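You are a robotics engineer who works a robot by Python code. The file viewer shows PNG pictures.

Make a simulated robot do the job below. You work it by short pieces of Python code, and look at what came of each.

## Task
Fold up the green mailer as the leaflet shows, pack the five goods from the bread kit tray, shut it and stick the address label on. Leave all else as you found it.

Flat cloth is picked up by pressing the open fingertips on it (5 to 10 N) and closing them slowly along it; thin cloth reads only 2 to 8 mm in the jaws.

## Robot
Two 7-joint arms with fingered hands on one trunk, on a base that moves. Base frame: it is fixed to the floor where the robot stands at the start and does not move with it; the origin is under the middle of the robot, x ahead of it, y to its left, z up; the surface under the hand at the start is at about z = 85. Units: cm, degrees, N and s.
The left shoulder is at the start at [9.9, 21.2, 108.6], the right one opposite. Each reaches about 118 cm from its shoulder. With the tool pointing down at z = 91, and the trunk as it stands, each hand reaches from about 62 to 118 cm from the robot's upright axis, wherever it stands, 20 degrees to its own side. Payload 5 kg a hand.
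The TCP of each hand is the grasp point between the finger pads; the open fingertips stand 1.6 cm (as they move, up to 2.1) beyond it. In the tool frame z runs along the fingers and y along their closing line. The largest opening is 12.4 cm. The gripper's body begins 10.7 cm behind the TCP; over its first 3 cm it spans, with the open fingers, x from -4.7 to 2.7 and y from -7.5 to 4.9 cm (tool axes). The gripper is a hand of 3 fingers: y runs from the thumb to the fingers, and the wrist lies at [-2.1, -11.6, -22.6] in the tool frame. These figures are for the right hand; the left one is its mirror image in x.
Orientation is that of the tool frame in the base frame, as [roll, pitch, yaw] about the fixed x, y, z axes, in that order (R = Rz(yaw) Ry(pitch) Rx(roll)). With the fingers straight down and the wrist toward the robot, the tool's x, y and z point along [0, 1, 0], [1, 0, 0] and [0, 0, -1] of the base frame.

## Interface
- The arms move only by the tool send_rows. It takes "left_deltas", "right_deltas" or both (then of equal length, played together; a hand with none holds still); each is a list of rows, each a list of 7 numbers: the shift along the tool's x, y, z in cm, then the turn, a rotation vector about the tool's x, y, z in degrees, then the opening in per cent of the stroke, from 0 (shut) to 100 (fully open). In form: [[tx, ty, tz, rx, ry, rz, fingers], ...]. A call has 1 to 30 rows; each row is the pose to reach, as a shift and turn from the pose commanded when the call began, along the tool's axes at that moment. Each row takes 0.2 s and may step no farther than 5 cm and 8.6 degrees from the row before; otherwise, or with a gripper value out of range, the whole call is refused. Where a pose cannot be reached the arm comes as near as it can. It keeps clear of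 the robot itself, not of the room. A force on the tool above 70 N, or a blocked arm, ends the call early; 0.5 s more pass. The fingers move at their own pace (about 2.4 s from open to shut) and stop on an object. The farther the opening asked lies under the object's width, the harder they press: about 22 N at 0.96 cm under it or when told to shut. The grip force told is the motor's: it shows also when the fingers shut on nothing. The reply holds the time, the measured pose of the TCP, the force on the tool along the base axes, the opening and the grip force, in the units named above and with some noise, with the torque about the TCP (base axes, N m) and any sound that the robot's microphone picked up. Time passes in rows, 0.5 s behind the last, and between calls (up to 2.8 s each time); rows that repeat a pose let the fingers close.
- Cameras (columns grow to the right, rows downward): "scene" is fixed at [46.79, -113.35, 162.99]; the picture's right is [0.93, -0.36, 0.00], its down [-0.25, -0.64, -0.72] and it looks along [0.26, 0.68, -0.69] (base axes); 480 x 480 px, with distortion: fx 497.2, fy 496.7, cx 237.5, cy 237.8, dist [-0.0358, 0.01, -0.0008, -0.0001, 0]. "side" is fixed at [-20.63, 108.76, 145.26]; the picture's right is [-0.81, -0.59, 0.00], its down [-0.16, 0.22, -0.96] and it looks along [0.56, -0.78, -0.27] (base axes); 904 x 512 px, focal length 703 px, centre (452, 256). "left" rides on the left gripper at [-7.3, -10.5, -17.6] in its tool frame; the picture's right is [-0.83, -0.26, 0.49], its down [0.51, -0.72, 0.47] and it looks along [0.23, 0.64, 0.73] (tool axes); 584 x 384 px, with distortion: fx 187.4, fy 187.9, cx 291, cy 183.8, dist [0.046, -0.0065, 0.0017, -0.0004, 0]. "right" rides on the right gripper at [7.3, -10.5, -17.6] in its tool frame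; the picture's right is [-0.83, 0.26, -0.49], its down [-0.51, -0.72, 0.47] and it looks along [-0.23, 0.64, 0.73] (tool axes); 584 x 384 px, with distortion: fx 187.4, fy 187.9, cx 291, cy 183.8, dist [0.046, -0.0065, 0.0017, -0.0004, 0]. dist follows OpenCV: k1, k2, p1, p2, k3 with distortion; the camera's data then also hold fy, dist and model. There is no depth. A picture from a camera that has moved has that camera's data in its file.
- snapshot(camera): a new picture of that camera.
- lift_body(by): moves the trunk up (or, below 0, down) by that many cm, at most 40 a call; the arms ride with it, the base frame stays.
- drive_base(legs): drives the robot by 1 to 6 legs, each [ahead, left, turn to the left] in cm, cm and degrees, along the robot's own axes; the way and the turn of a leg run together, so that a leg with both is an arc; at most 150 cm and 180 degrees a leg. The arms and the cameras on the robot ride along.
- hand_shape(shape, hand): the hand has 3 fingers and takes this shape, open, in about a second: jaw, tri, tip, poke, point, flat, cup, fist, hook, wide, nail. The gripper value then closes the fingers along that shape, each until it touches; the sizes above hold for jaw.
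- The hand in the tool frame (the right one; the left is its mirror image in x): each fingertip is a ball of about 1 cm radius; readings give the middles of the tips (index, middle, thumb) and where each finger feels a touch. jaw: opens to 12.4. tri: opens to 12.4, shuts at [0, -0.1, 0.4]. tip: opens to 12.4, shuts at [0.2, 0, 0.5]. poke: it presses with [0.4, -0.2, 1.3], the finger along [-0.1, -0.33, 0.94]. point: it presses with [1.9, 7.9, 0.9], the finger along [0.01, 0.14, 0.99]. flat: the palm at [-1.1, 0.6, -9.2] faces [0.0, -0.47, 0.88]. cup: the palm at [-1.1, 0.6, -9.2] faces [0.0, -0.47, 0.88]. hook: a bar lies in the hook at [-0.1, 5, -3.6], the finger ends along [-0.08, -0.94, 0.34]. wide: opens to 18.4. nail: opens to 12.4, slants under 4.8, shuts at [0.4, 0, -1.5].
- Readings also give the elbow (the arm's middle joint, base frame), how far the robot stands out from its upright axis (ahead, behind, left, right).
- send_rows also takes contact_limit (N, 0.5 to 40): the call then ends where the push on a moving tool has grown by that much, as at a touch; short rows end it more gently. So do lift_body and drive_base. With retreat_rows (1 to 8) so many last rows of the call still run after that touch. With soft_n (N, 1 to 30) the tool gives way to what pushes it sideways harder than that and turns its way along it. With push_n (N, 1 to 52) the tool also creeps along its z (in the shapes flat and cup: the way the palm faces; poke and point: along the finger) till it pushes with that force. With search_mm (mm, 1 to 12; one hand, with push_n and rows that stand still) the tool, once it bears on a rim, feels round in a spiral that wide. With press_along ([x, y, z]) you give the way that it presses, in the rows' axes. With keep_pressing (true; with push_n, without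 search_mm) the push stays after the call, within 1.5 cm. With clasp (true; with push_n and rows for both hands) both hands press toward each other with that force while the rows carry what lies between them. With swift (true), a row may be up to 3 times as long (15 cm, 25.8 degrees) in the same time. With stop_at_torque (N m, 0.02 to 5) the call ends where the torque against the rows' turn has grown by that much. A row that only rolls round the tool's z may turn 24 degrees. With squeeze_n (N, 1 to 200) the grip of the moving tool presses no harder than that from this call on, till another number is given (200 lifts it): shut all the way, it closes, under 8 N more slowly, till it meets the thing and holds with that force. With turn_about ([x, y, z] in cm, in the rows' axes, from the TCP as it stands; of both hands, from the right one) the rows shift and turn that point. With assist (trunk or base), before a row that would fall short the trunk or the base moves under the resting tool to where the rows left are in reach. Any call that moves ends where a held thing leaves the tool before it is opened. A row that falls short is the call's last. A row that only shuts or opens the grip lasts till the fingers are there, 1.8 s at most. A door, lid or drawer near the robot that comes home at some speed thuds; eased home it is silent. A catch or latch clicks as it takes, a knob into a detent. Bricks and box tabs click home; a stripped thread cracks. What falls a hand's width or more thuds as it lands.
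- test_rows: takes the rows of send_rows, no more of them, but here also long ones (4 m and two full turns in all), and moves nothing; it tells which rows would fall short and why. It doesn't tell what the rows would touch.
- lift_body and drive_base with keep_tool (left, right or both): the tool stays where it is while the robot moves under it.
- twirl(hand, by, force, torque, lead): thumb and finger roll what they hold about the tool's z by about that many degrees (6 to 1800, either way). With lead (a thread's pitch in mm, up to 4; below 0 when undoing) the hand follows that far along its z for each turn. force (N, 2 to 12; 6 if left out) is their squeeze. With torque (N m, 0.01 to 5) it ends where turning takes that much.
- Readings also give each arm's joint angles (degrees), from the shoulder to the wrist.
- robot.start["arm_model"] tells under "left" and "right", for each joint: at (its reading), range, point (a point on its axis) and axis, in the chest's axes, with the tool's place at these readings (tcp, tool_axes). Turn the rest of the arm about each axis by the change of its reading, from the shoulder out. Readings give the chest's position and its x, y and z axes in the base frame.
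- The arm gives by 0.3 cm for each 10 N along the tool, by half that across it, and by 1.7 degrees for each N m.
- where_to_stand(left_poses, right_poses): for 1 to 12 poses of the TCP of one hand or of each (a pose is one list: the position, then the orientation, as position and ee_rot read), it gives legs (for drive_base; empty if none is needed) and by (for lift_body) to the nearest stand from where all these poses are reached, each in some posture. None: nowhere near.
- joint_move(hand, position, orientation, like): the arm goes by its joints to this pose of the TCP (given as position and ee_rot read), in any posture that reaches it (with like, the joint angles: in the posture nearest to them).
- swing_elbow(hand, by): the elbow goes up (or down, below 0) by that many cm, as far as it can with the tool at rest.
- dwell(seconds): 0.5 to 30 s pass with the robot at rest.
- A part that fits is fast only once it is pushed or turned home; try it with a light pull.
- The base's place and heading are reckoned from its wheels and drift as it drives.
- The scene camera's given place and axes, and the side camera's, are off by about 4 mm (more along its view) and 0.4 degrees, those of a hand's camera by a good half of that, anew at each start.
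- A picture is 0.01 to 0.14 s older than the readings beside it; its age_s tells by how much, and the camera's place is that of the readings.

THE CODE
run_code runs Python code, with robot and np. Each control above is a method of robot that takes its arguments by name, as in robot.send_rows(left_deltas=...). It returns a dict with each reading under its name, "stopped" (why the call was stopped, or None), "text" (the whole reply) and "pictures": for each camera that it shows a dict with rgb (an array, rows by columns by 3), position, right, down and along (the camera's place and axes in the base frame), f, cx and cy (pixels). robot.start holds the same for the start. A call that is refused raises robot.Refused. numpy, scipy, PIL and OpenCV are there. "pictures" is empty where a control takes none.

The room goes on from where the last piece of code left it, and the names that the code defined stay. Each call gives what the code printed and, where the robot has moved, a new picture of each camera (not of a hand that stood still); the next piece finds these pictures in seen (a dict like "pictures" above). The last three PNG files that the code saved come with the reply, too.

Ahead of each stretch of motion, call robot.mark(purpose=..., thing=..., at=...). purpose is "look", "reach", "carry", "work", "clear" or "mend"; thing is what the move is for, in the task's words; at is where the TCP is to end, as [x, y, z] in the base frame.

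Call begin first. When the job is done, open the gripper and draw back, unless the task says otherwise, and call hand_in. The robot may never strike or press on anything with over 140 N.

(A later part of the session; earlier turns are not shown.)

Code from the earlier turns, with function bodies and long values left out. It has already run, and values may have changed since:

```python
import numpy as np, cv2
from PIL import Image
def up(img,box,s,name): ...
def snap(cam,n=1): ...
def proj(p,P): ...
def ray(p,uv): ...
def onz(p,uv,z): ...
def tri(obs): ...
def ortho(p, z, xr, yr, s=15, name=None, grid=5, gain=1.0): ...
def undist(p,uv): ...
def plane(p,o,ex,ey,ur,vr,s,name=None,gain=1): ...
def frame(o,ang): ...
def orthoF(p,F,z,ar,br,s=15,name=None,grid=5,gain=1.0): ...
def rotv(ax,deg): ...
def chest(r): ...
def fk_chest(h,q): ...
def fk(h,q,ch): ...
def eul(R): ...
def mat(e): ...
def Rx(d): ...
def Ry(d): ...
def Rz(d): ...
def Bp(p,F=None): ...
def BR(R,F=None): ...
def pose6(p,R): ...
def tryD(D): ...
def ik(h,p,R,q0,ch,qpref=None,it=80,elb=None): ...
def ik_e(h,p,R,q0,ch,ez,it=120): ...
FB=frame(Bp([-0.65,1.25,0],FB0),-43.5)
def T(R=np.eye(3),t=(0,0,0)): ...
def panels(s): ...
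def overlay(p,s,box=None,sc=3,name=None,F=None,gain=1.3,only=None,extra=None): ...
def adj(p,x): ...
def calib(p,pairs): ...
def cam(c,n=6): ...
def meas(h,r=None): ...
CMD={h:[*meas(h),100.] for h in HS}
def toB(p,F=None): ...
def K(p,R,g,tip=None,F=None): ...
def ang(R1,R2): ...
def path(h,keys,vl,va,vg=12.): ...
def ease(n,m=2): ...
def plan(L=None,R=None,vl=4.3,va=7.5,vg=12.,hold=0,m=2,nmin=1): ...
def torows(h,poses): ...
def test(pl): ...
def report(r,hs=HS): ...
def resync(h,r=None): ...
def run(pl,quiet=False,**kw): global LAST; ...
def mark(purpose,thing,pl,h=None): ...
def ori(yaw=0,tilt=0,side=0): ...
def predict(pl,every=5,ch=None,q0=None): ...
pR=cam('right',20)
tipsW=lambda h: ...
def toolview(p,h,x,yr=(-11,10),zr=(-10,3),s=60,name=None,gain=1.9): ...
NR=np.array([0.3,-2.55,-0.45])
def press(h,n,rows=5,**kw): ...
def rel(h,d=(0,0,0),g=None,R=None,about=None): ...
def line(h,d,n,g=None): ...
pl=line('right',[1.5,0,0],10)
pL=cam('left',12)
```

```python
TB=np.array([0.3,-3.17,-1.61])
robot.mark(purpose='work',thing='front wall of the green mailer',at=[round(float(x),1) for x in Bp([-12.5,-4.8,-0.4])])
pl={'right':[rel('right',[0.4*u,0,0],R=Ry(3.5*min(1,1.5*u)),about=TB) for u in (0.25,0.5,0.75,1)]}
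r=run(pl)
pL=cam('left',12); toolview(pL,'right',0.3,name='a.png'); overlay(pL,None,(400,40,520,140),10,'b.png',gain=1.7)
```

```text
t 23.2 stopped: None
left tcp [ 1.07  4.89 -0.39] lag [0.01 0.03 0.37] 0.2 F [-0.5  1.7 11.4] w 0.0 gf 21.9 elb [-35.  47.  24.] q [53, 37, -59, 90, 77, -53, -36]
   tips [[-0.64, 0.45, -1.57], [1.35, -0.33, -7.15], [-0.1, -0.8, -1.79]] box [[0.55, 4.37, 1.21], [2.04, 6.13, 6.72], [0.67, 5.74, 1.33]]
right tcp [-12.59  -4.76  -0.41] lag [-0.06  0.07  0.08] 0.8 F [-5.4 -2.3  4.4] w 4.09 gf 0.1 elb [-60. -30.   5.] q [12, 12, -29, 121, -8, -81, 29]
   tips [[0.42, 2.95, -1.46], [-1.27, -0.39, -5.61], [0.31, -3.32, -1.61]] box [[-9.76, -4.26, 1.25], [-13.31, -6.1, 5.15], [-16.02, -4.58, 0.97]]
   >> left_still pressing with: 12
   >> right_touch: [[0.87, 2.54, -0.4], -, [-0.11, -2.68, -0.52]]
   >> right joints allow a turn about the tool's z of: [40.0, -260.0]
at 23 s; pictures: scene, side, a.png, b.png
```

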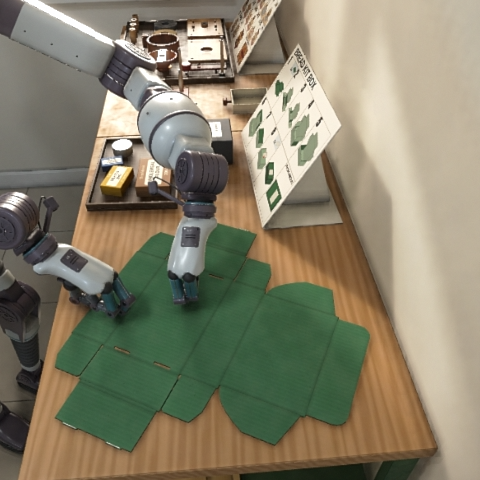

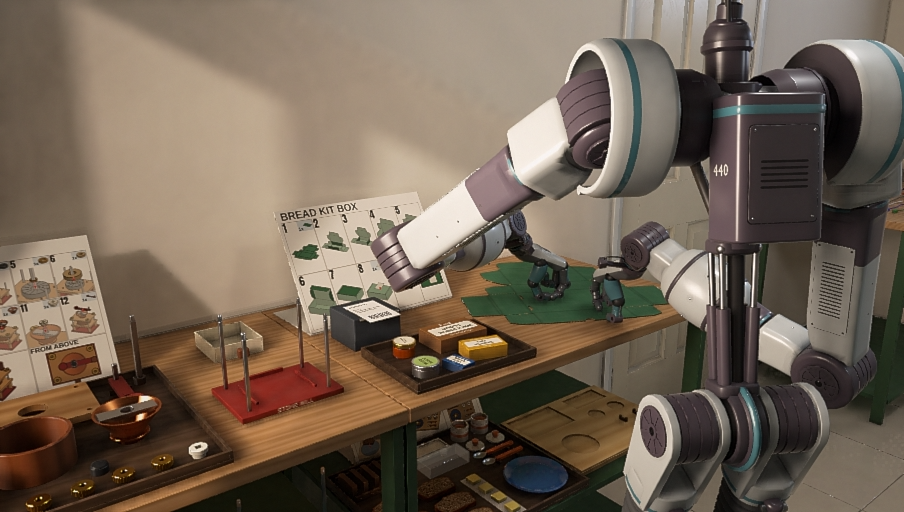

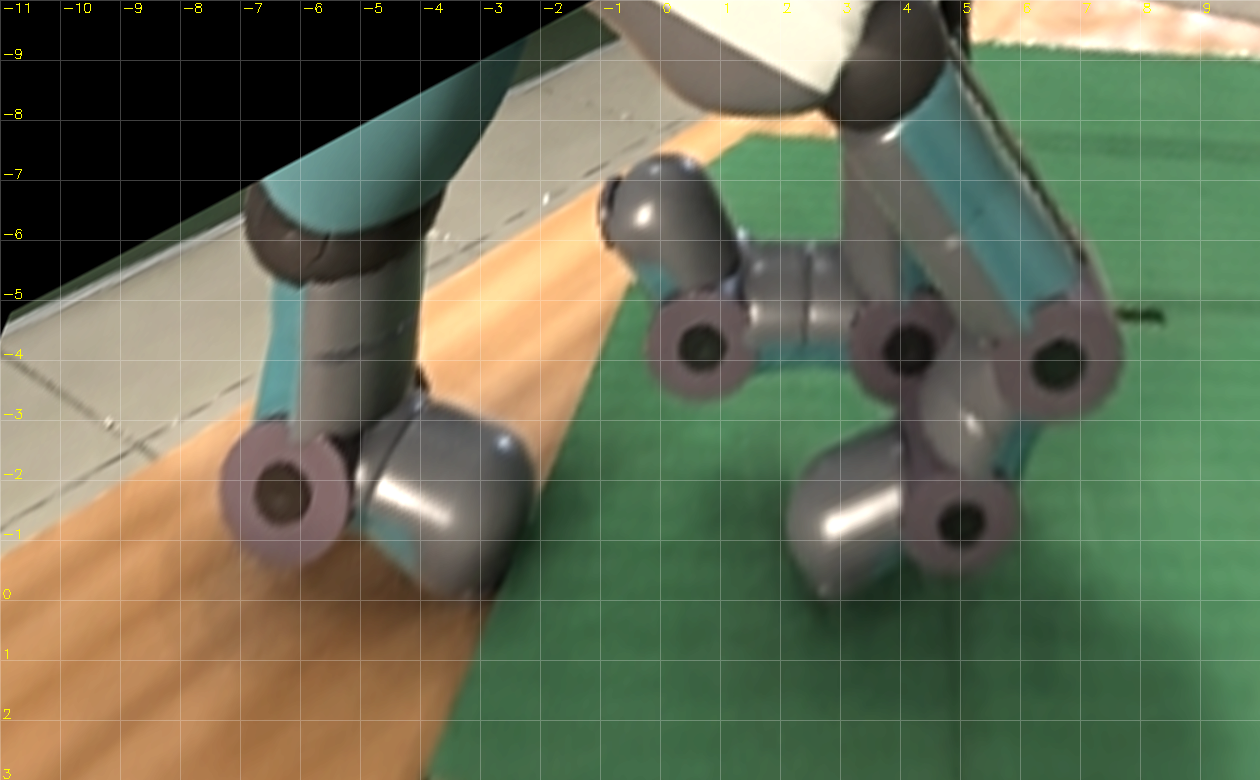

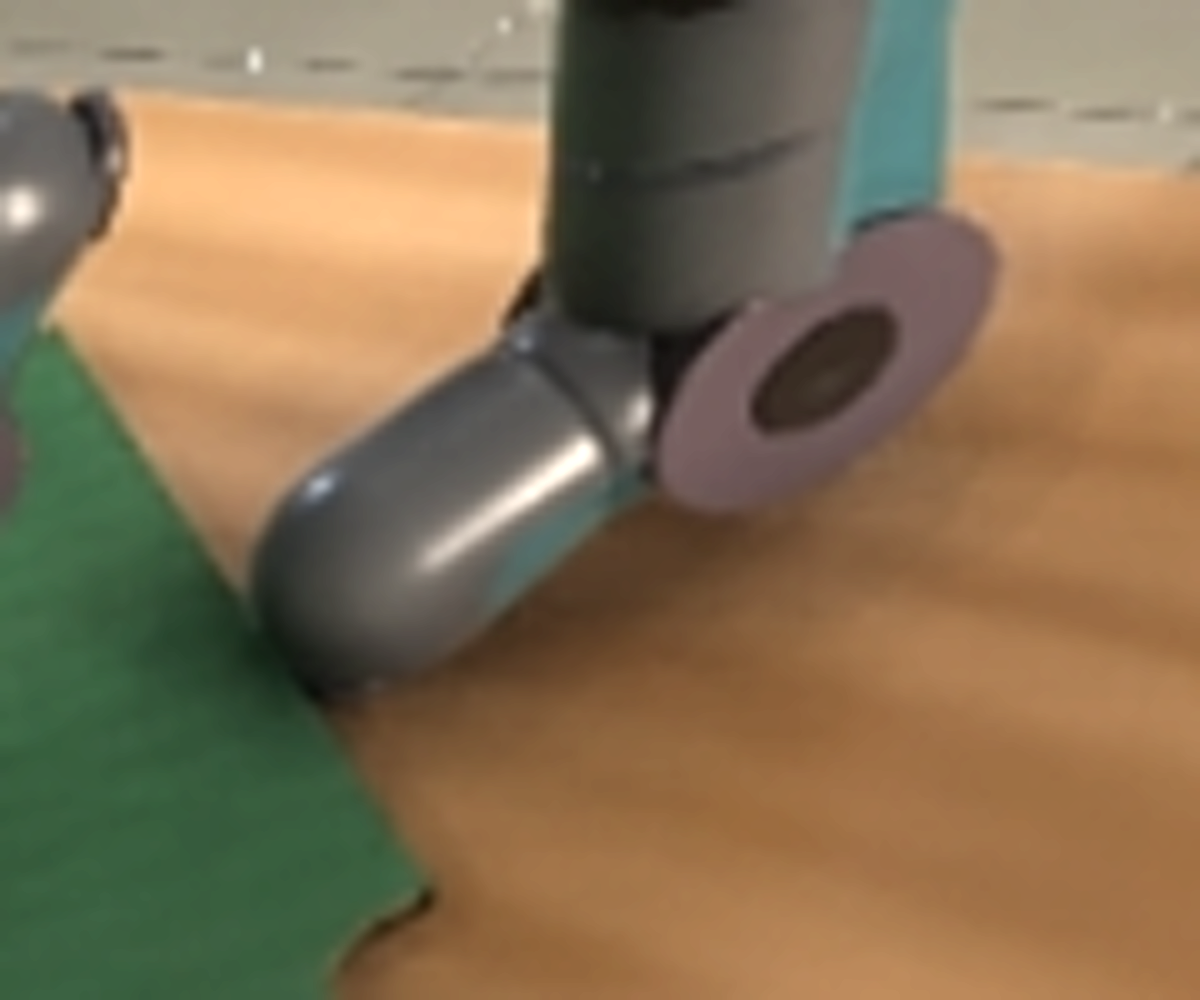

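```python
def arcf(th,r=7.3): return np.array([r*(1-np.cos(np.radians(th))),0,r*np.sin(np.radians(th))])
pl={'right':[rel('right',arcf(t)+np.array([0.12,0,0])) for t in (1,3,6,10,15,20,24)]}
mark('work','front wall of the green mailer',pl); r=run(pl)
pL=cam('left',8); overlay(pL,{'f':24},(330,0,584,200),5,'b.png',gain=1.7)
```

```text
t 25.0 stopped: None
left tcp [ 1.22  4.88 -0.38] lag [0.16 0.03 0.38] 0.4 F [ 2.6  0.6 13. ] w 0.0 gf 22.5 elb [-35.  47.  24.] q [53, 37, -59, 89, 77, -54, -36]
   tips [[-0.64, 0.45, -1.57], [1.35, -0.33, -7.15], [-0.1, -0.8, -1.79]] box [[0.72, 4.36, 1.22], [2.26, 6.09, 6.73], [0.85, 5.73, 1.35]]
right tcp [-11.64  -4.79   2.43] lag [ 0.14  0.04 -0.05] 0.2 F [ 0.1 -0.8 -0.7] w 4.1 gf 0.0 elb [-58. -30.   5.] q [15, 12, -30, 122, -6, -85, 29]
   tips [[0.28, 3.1, -1.5], [-1.27, -0.39, -5.61], [0.34, -3.13, -1.69]] box [[-8.65, -4.41, 4.11], [-12.32, -6.1, 8.0], [-14.88, -4.57, 3.93]]
   >> left_still pressing with: 12
   >> right joints allow a turn about the tool's z of: [90.0, -260.0]
at 25 s; pictures: scene, right, side, b.png
```

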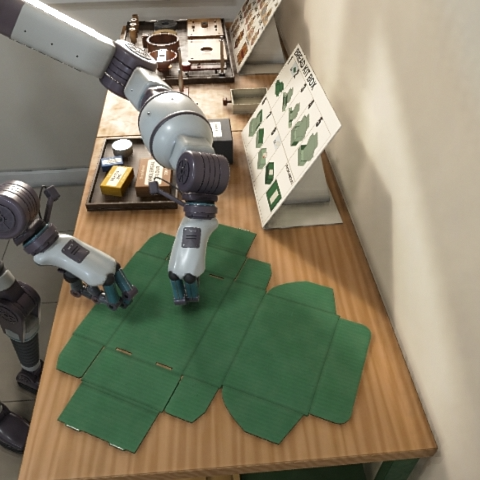

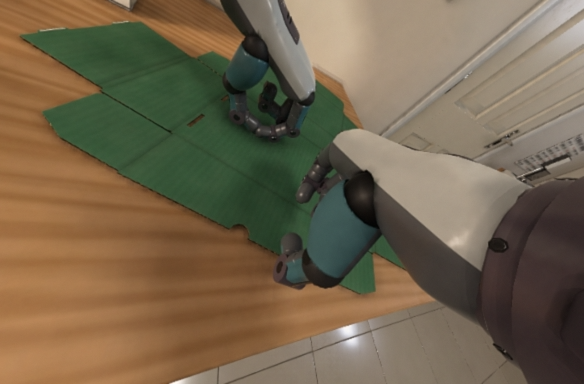

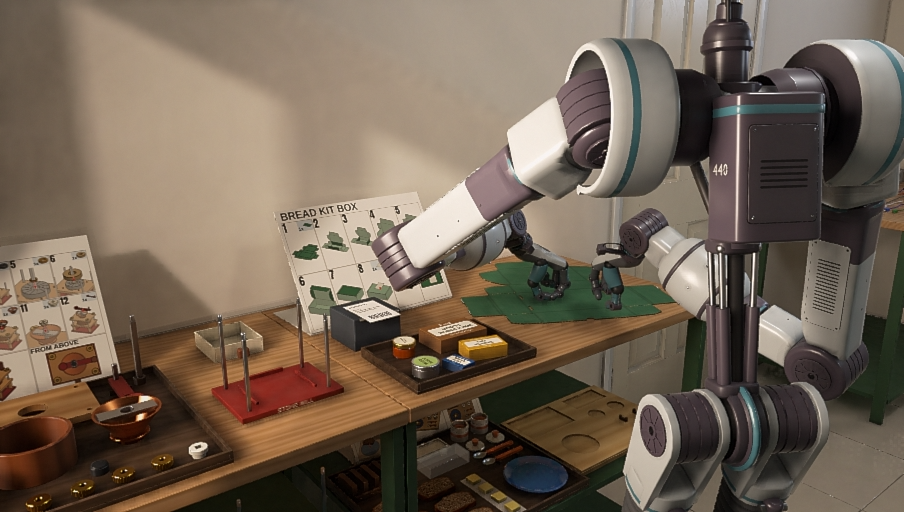

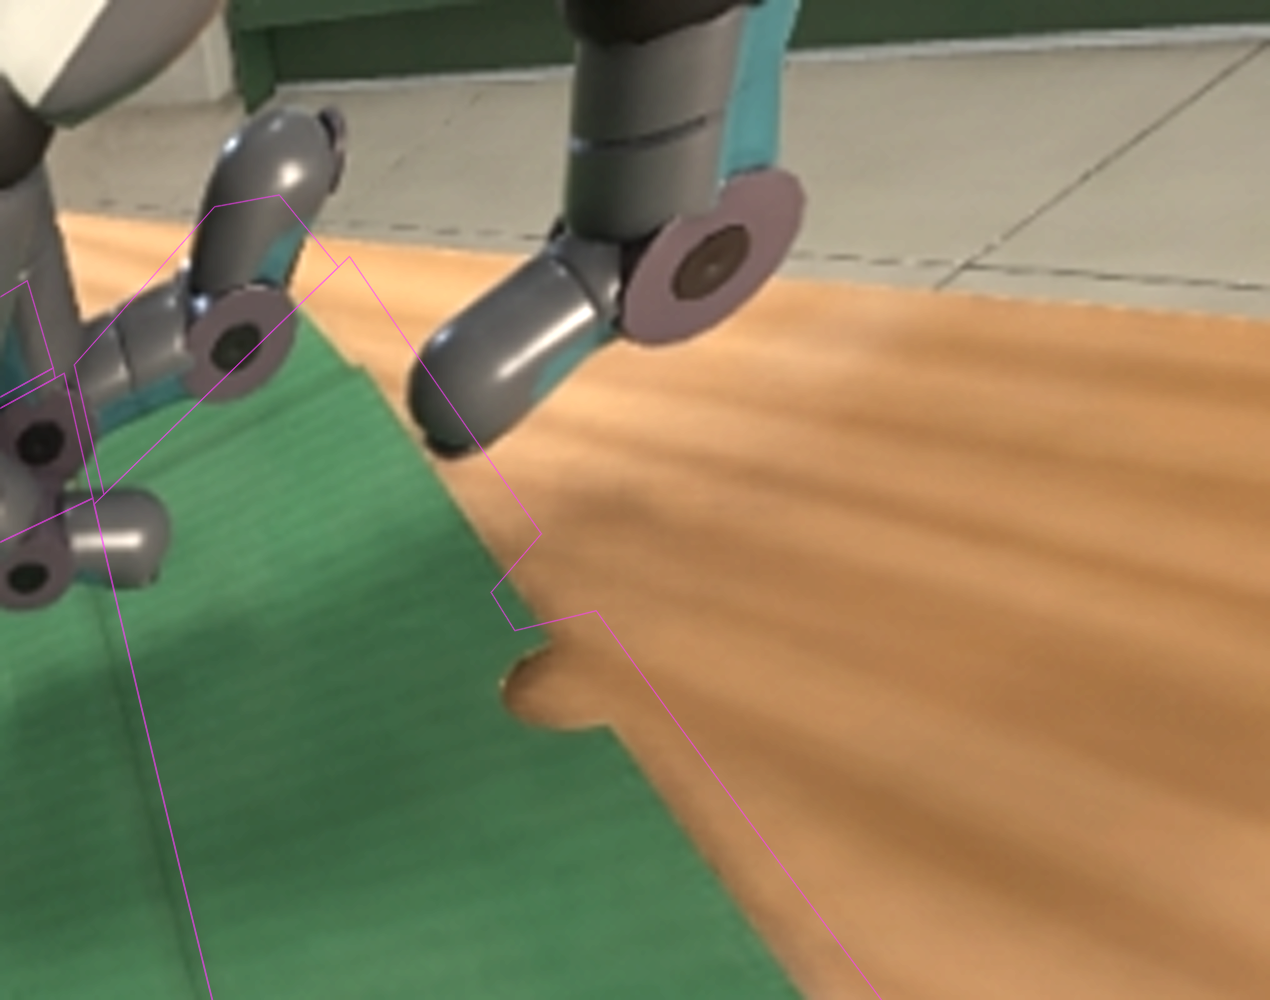

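```python
from scipy.optimize import minimize
def masks(p):
    im=p['rgb'].astype(np.float32)+2; r_,g_,b_=im[...,0],im[...,1],im[...,2]
    t=(g_-r_)/(g_+r_)
    green=np.clip((t+0.13)/0.36,0,1)
    ok=((g_-b_)/(g_+b_)>0.085)&(g_>22)
    ok=cv2.erode(ok.astype(np.uint8),np.ones((3,3),np.uint8))>0
    return np.clip((green-0.15)/0.7,0,1),ok
def render(p,s,F,ss=3):
    h,w=p['rgb'].shape[:2]; m=np.zeros((h*ss,w*ss),np.uint8)
    for n,P in panels(s).items():
        Q=np.vstack([np.linspace(P[i],P[(i+1)%len(P)],6,endpoint=False) for i in range(len(P))])
        uv=(proj(p,F['o']+Q@F['R'].T)+0.5)*ss-0.5
        uv=uv[np.abs(uv).max(1)<6000]
        if len(uv)>2: cv2.fillPoly(m,[np.round(uv*8).astype(np.int32)],255,cv2.LINE_8,3)
    return cv2.resize(m,(w,h),interpolation=cv2.INTER_AREA).astype(np.float32)/255
def fit(ps,s,free=(),pose=True,F=None,verbose=True):
    F=F or FB; data=[]
    for p in ps:
        g,ok=masks(p); m0=render(p,s,F)
        band=cv2.dilate((m0>0.5).astype(np.uint8),np.ones((31,31),np.uint8))>0
        data.append((p,cv2.GaussianBlur(g,(0,0),0.8),(ok&band)))
    def mk(x):
        F2=frame(Bp([x[0],x[1],0],F),F['ang']+x[2]*3) if pose else F
        s2=dict(s)
        for k,v in zip(free,x[3:]): s2[k]=s.get(k,0)+v*8
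        return F2,s2
    def res(x):
        F2,s2=mk(x); return np.concatenate([(cv2.GaussianBlur(render(p,s2,F2),(0,0),1.0)-g)[w] for p,g,w in data]+[x*0.3])
    x=np.zeros(3+len(free))
    for it in range(14):
        r0=res(x); J=np.stack([(res(x+0.08*e)-res(x-0.08*e))/0.16 for e in np.eye(len(x))],1)
        dx=-np.linalg.solve(J.T@J+0.1*np.eye(len(x)),J.T@r0); best=min([1,2,4],key=lambda k:np.sum(res(x+k*dx)**2)); x+=best*dx
        if np.abs(best*dx).max()<0.01: break
    F2,s2=mk(x)
    if verbose: print('shift',x[:2].round(2),'turn',round(x[2]*3,2),{k:round(s2[k],1) for k in free},'cost',round(float(np.sum(res(x)**2))))
    return F2,s2
pS=cam('scene');pR=cam('right')
for ps in ([pS],[pL],[pR]): fit(ps,{},('f',))
F2,s2=fit([pS,pL,pR],{},('f',))
overlay(pL,s2,(200,40,584,384),3,'a.png',F=F2); overlay(pS,s2,(40,200,400,470),3.2,'b.png',F=F2)
```

```text
shift [0.26 0.04] turn 0.99 {'f': np.float64(-0.3)} cost 142
shift [0.28 0.14] turn 0.98 {'f': np.float64(0.2)} cost 2140
shift [ 0.52 -0.11] turn 0.95 {'f': np.float64(1.0)} cost 393
shift [ 0.38 -0.04] turn 1.07 {'f': np.float64(2.6)} cost 3041
at 25 s; pictures: a.png, b.png
```

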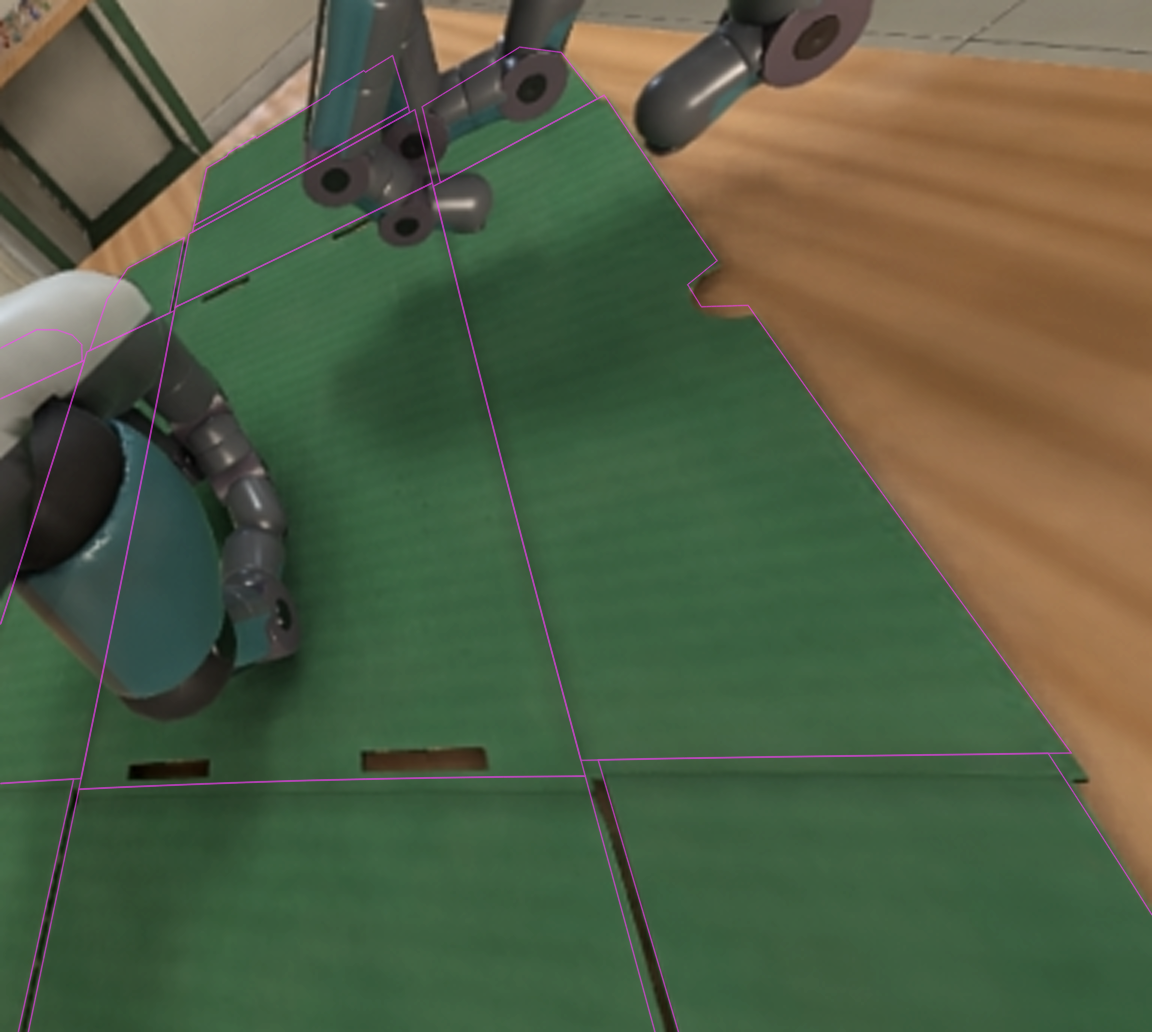

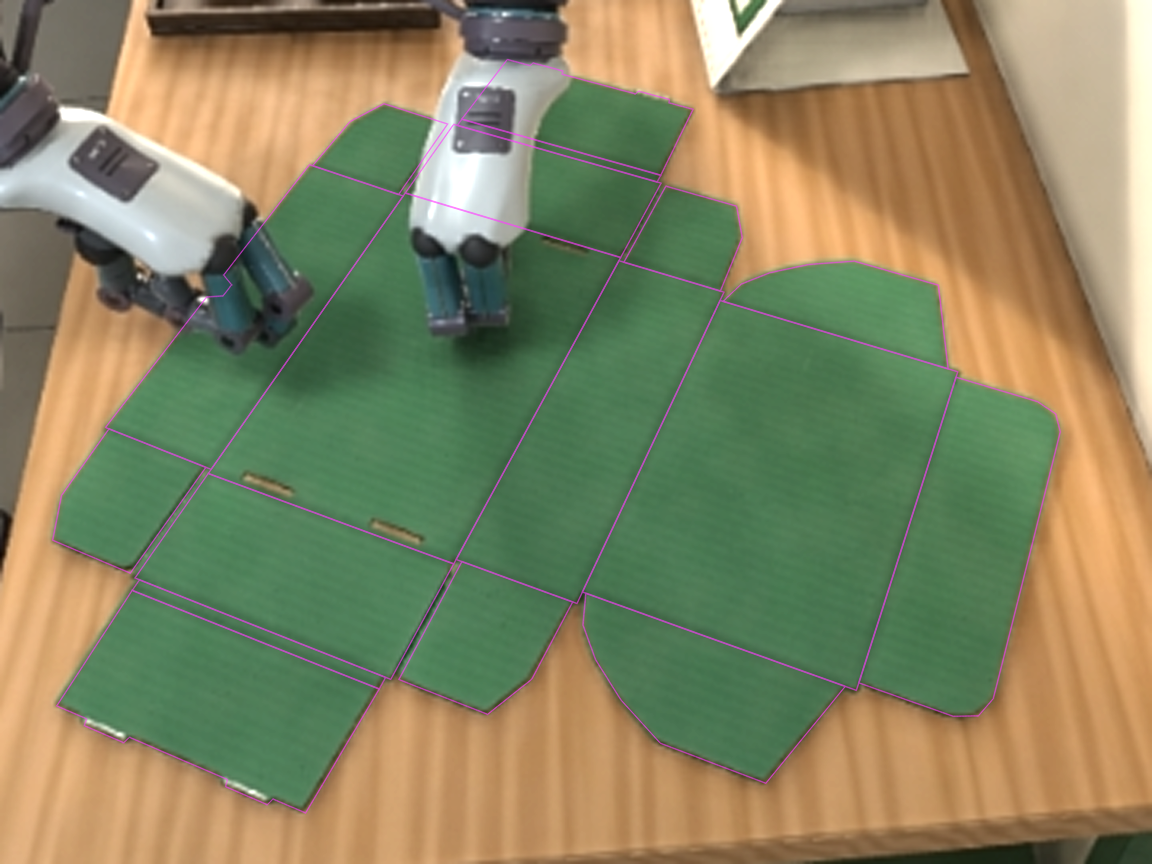

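```python
FB=frame(Bp([0.3,0.05,0]),FB['ang']+1.0)
resync('right')
NR=np.array([0.3,-2.53,-0.52]); NL=np.array([-0.3,-2.53,-0.52])
Rr=ori(0,4.5)
pl=plan(R=[K([-15.6,-4.5,1.2],Rr,33,tip=NR),K([-15.7,-4.5,0.1],Rr,33,tip=NR)],vl=1.5)
mark('mend','front wall of the green mailer',pl); r=run(pl,quiet=True)
pl={'right':[K([a,-4.5,-0.12],Rr,33,tip=NR) for a in (-15.6,-15.4,-15.2,-15.0,-14.85)]}; r=run(pl)
pl={'right':[K([a,-4.5,z],Rr,33,tip=NR) for a,z in ((-14.85,0.05),(-14.85,0.3),(-14.85,0.6),(-14.83,0.9),(-14.83,0.9),(-14.83,0.9))]}; r=run(pl)
pL=cam('left',8); overlay(pL,{},(330,0,584,200),5,'b.png',gain=1.7)
pR=cam('right',8); overlay(pR,{},(0,0,400,320),3,'a.png',gain=1.7)
```

```text
t 27.5 stopped: None
left tcp [ 0.99  4.82 -0.37] lag [0.14 0.03 0.39] 0.4 F [ 4.8 -0.2 11.3] w 0.0 gf 22.2 elb [-34.  47.  24.] q [53, 37, -59, 89, 77, -54, -36]
   tips [[-0.64, 0.45, -1.57], [1.35, -0.33, -7.15], [-0.1, -0.8, -1.79]] box [[0.48, 4.31, 1.23], [2.05, 6.02, 6.74], [0.62, 5.68, 1.36]]
right tcp [-12.71  -4.64  -0.28] lag [-0.42  0.16  0.16] 0.2 F [-7.7 -0.4  5.2] w 4.07 gf 0.0 elb [-60. -30.   5.] q [12, 13, -30, 120, -8, -81, 31]
   tips [[0.35, 2.95, -1.38], [-1.27, -0.39, -5.61], [0.31, -3.35, -1.62]] box [[-9.88, -4.29, 1.32], [-13.53, -5.93, 5.28], [-16.18, -4.34, 1.08]]
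   >> left_still pressing with: 12
   >> right_touch: [-, -, [-0.12, -2.84, -0.53]]
   >> right joints allow a turn about the tool's z of: [100.0, -260.0]
t 28.9 stopped: None
left tcp [ 1.04  4.83 -0.38] lag [0.19 0.04 0.38] 0.4 F [ 2.6  0.6 12.7] w 0.0 gf 21.8 elb [-34.  47.  24.] q [53, 37, -59, 89, 77, -54, -36]
   tips [[-0.64, 0.45, -1.57], [1.35, -0.33, -7.15], [-0.1, -0.8, -1.79]] box [[0.53, 4.32, 1.22], [2.08, 6.02, 6.73], [0.67, 5.68, 1.35]]
right tcp [-12.55  -4.76   0.49] lag [-0.29  0.04 -0.09] 0.1 F [-6.6 -1.8 -0.2] w 4.07 gf 0.0 elb [-60. -30.   5.] q [13, 13, -30, 121, -8, -81, 31]
   tips [[0.35, 2.95, -1.38], [-1.27, -0.39, -5.61], [0.25, -3.26, -1.53]] box [[-9.72, -4.41, 2.1], [-13.39, -6.03, 6.05], [-15.93, -4.52, 1.75]]
   >> left_mean force: [2.0, -1.56, 11.75]
   >> left_still pressing with: 12
   >> right_mean force: [-3.8, 2.79, -1.47]
   >> right_touch: [-, -, [-0.2, -2.37, -0.61]]
   >> right joints allow a turn about the tool's z of: [100.0, -260.0]
at 29 s; pictures: scene, right, side, b.png, a.png
```

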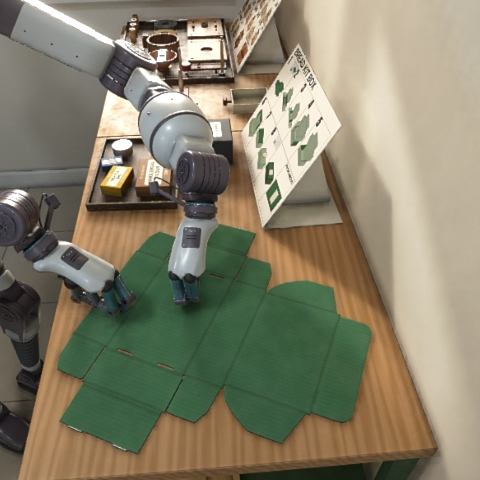

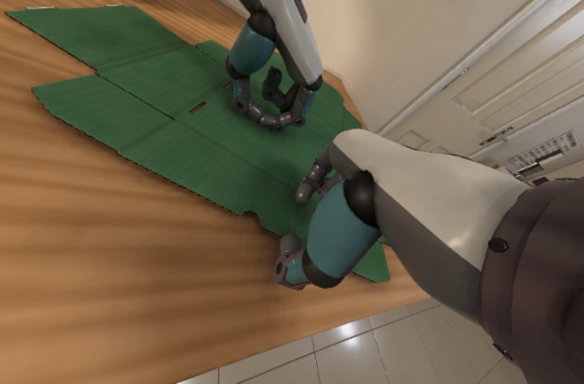

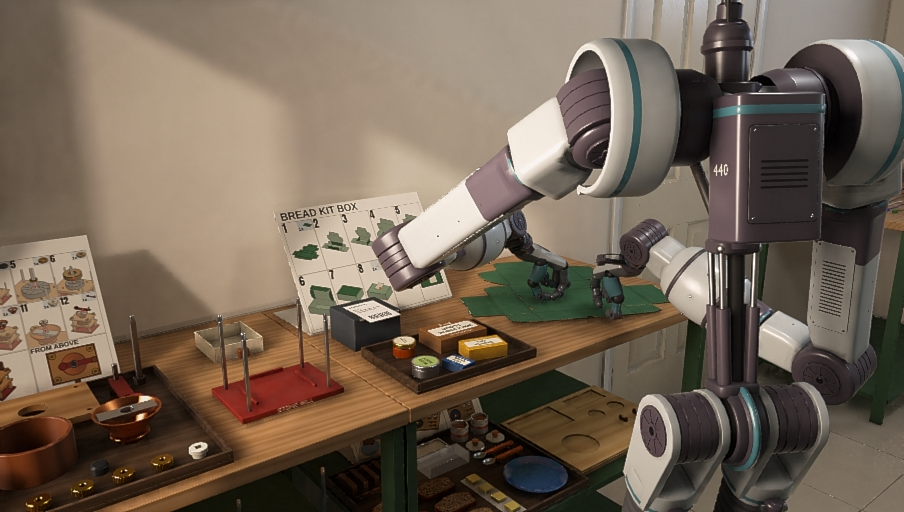

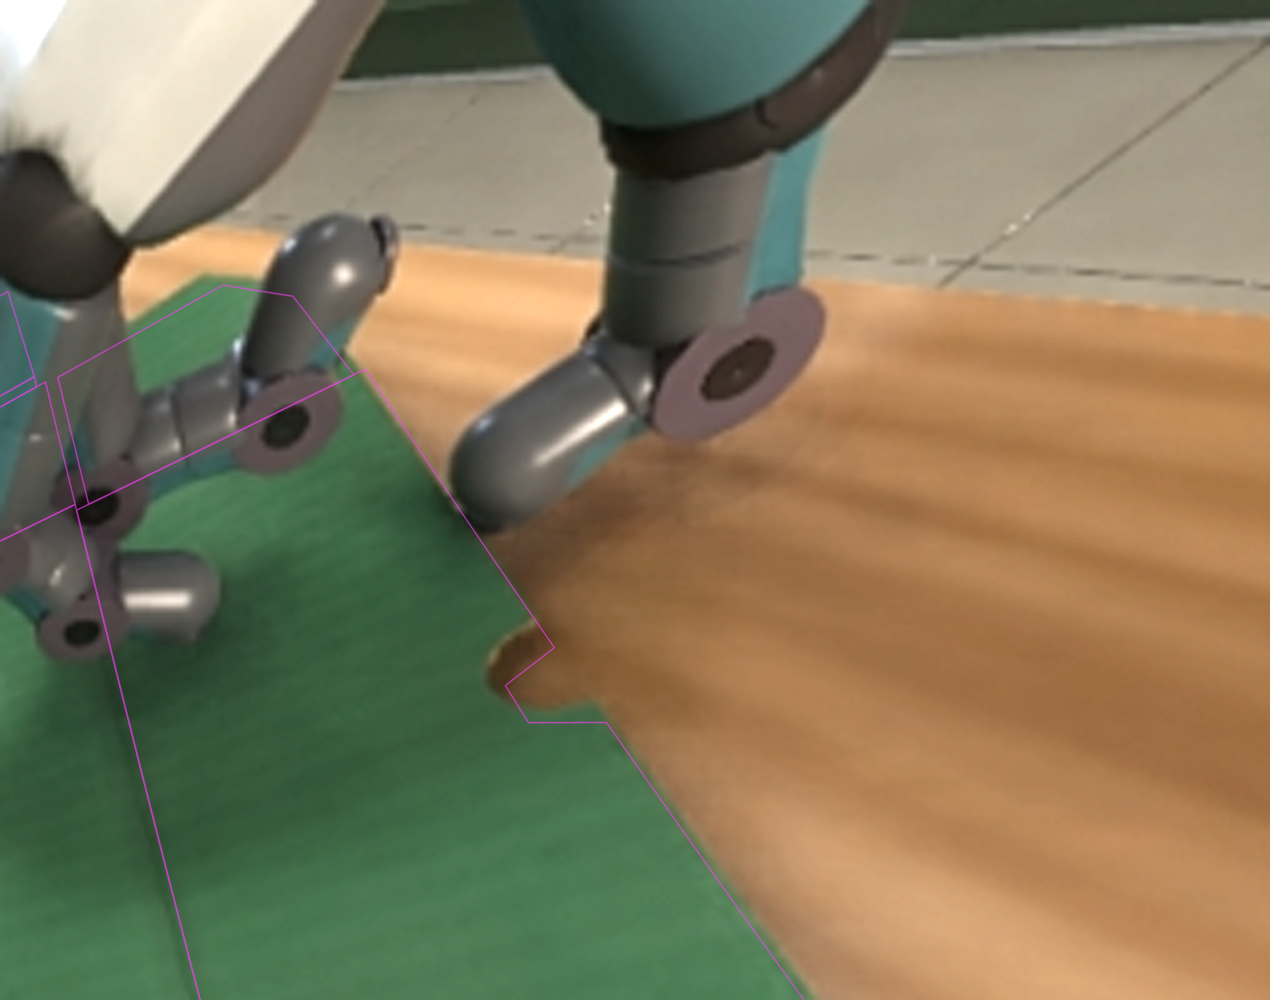

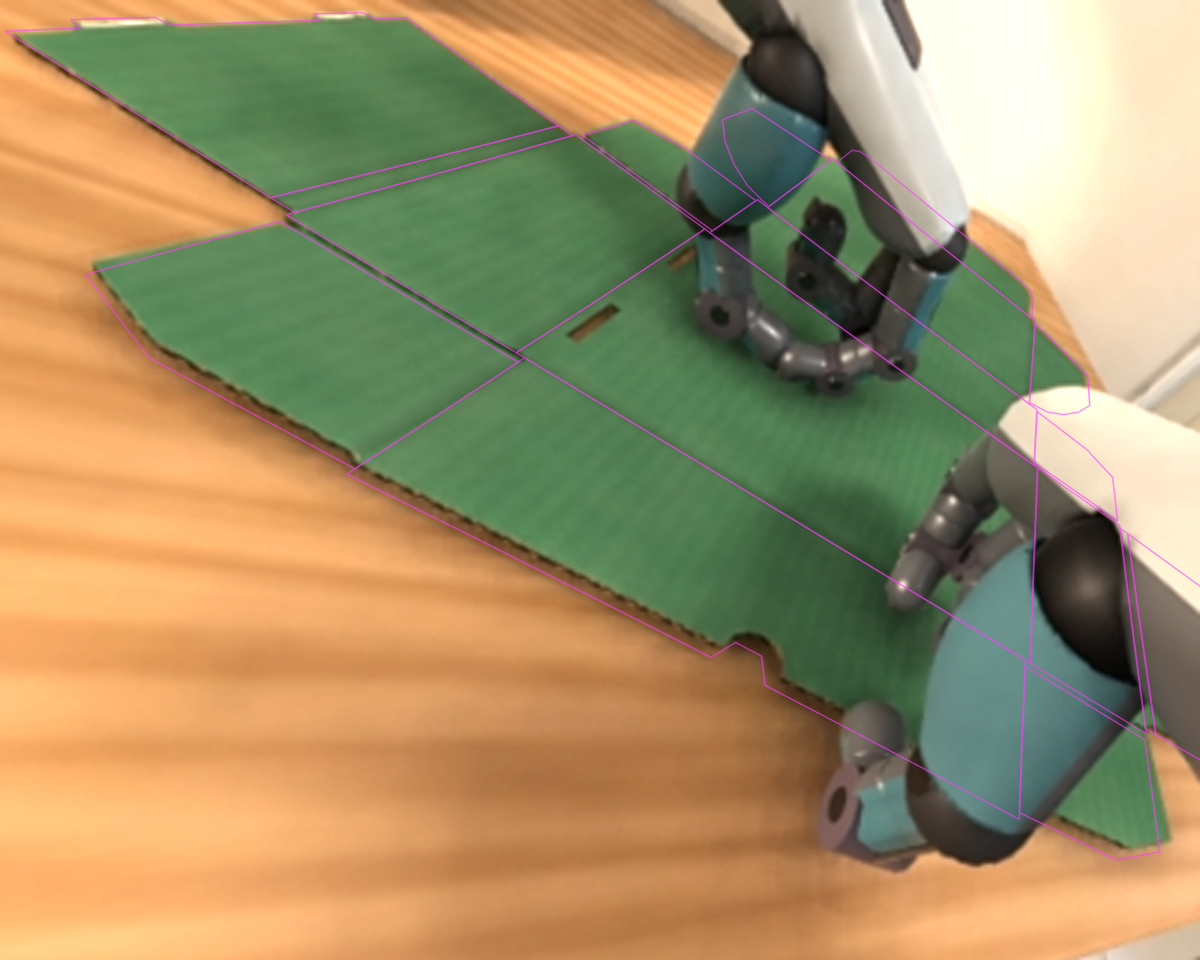

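```python
import re
def meanF(r,h):
    k=h+'_mean force'; return (FB['R'].T@np.array(r[k])).round(2) if k in r else None
def brief(r,h):
    p,R=meas(h,r); tp=[toB(p+R@np.array(t)).round(2).tolist() for t in r[h+'_fingertips']]
    print(h,'tcp',toB(p).round(2),'F',(FB['R'].T@np.array(r[h+'_wrist_force'])).round(1),'mean',meanF(r,h),'idx',tp[0],'thumb',tp[2],'touch',r.get(h+'_touch'),'w',r[h+'_width'],r['stopped'] or '',[l for l in r['text'].split('\n') if 'sound' in l or 'hear' in l])
robot.mark(purpose='work',thing='front wall of the green mailer',at=[round(float(x),1) for x in Bp([-12,-4.7,2.5])])
r=press('left',22,4,keep_pressing=True,quiet=True); brief(r,'left'); brief(r,'right')
def toolvec(h,v): return [float(x) for x in CMD[h][1].T@FB['R']@np.array(v,float)]
def arcstep(t0,t1,n,hold=3,push=7):
    pl={'right':[rel('right',arcf(t)-arcf(t0)) for t in np.linspace(t0,t1,n+1)[1:]]}; pl['right']+=[pl['right'][-1]]*hold
    tm=np.radians((t0+t1)/2)
    return run(pl,quiet=True,push_n=push,press_along=toolvec('right',[np.cos(tm),0,-np.sin(tm)]))
r=arcstep(5,15,4); brief(r,'left'); brief(r,'right')
pR=cam('right',8); pS=cam('scene'); F2,s2=fit([pR],{'f':12},('f',)); overlay(pR,s2,(0,0,400,320),3,'a.png',gain=1.7,F=F2)
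```

```text
left tcp [ 1.05  4.83 -0.41] F [ 1.4  2.5 22.8] mean [ 0.9   1.74 19.83] idx [0.54, 4.32, 1.19] thumb [0.68, 5.68, 1.32] touch [None, None, [-0.42, -0.31, -1.02]] w 0.0  []
right tcp [-12.61  -4.76   0.46] F [-4.1 -0.7  0.1] mean [-4.7  -1.07 -0.89] idx [-9.78, -4.41, 2.07] thumb [-15.81, -4.5, 1.88] touch [None, None, [-0.16, -2.34, -0.61]] w 4.0  []
left tcp [ 1.05  4.83 -0.41] F [ 1.   1.6 21.4] mean [ 0.47  1.81 21.91] idx [0.54, 4.32, 1.19] thumb [0.68, 5.68, 1.32] touch [None, None, [-0.38, -0.36, -0.98]] w 0.0  []
right tcp [-11.56  -4.62   1.76] F [ 0.2  0.7 -0.6] mean [-0.02 -0.37 -0.03] idx [-8.73, -4.27, 3.37] thumb [-14.76, -4.36, 3.18] touch None w 4.06  []
shift [ 0.21 -0.32] turn 0.65 {'f': np.float64(0.8)} cost 496
at 32 s; pictures: scene, right, side, a.png
```

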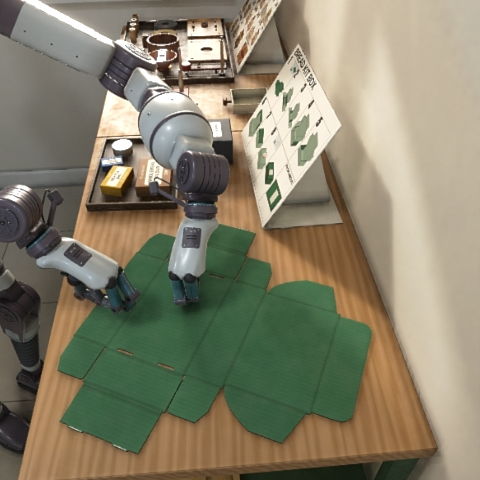

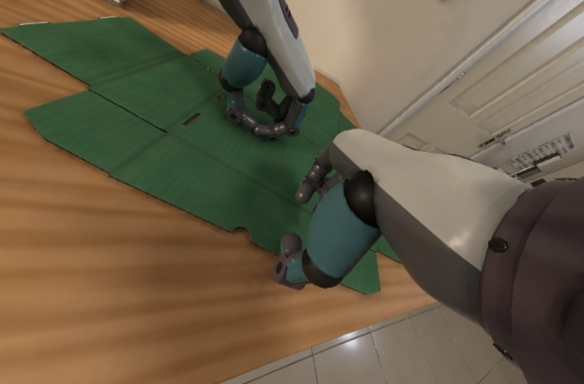

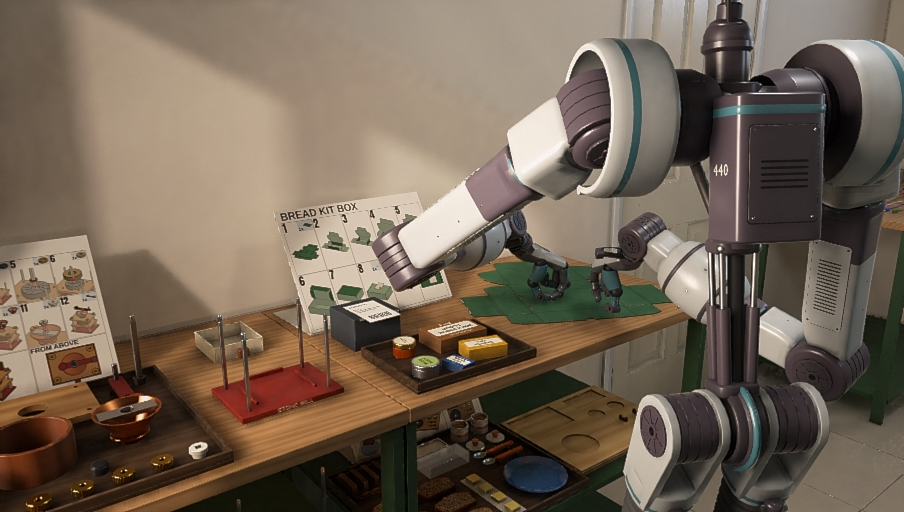

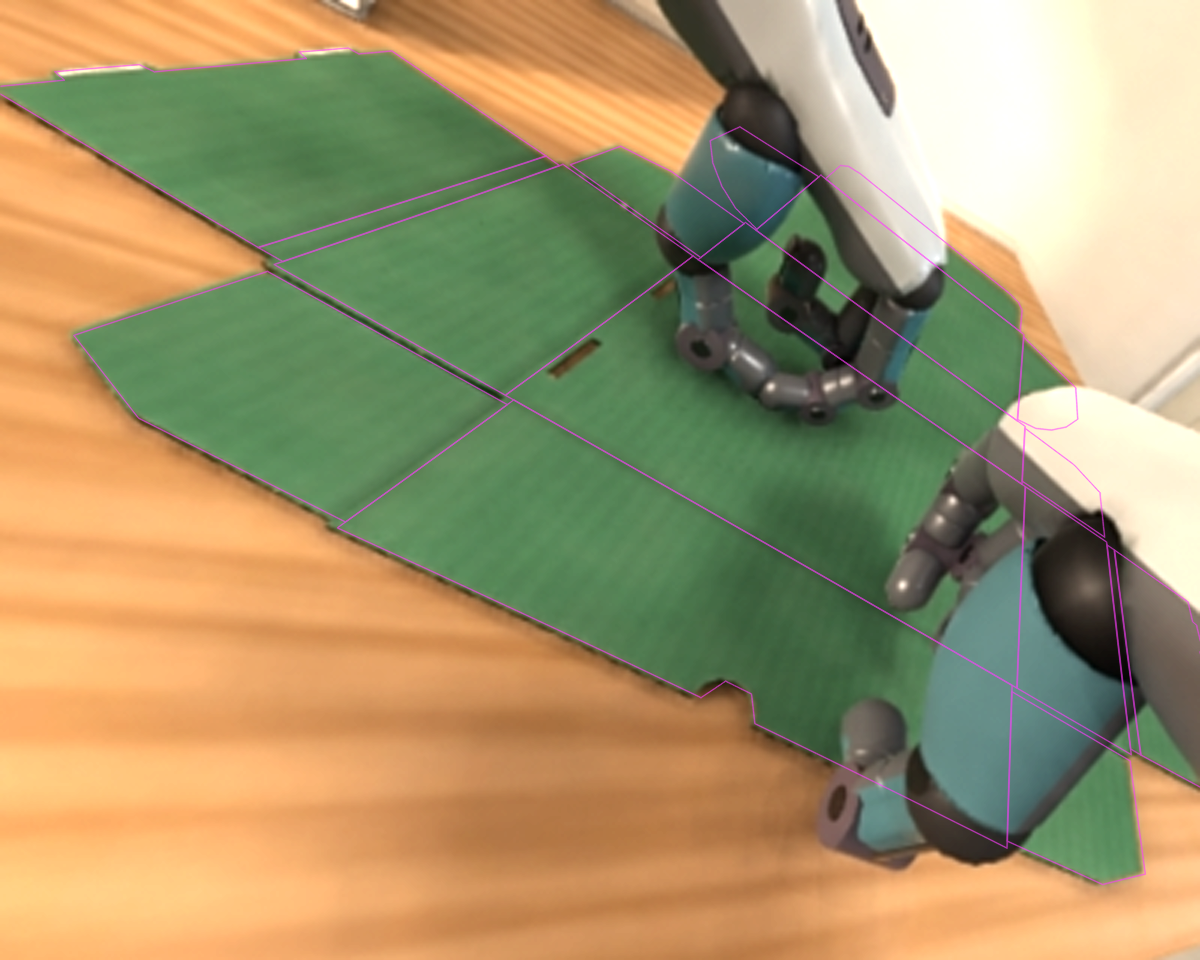

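```python
pL=cam('left',8)
for ps in ([pS],[pL]): F2,s2=fit(ps,{},())
resync('right')
pl=plan(R=[K([-15.8,-4.5,1.2],ori(0,5),47,tip=NR)],vl=1.0,hold=1)
mark('mend','front wall of the green mailer',pl); r=run(pl)
pL=cam('left',16); toolview(pL,'right',0.3,name='a.png'); overlay(pL,None,(400,20,540,130),9,'b.png',gain=1.9,extra=tipsW('right'))
```

```text
shift [ 0.14 -0.  ] turn 0.7 {} cost 145
shift [0.17 0.07] turn 0.7 {} cost 2234
t 33.4 stopped: None
left tcp [ 1.05  4.83 -0.41] lag [0.01 0.06 0.68] 0.0 F [ 0.6  1.3 20.8] w 0.0 gf 22.1 elb [-34.  47.  24.] q [53, 37, -59, 89, 77, -54, -36]
   tips [[-0.64, 0.45, -1.57], [1.35, -0.33, -7.15], [-0.1, -0.8, -1.79]] box [[0.54, 4.32, 1.19], [2.09, 6.03, 6.7], [0.68, 5.68, 1.32]]
right tcp [-13.1   -4.82   0.85] lag [ 0.13 -0.02 -0.05] 0.3 F [-0.2 -0.5  1.8] w 5.85 gf 0.2 elb [-60. -29.   5.] q [12, 13, -30, 122, -9, -82, 31]
   tips [[0.23, 3.84, -0.62], [-1.27, -0.39, -5.61], [0.03, -3.9, -0.69]] box [[-9.33, -4.61, 1.8], [-13.98, -6.08, 6.41], [-17.05, -4.77, 1.2]]
   >> left_still pressing with: 22
   >> left_touch: [-, -, [-0.31, -0.35, -1.02]]
   >> right_touch: [-, -, [-0.56, -3.6, 0.59]]
   >> right joints allow a turn about the tool's z of: [40.0, -260.0]
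at 33 s; pictures: scene, right, side, a.png, b.png
```

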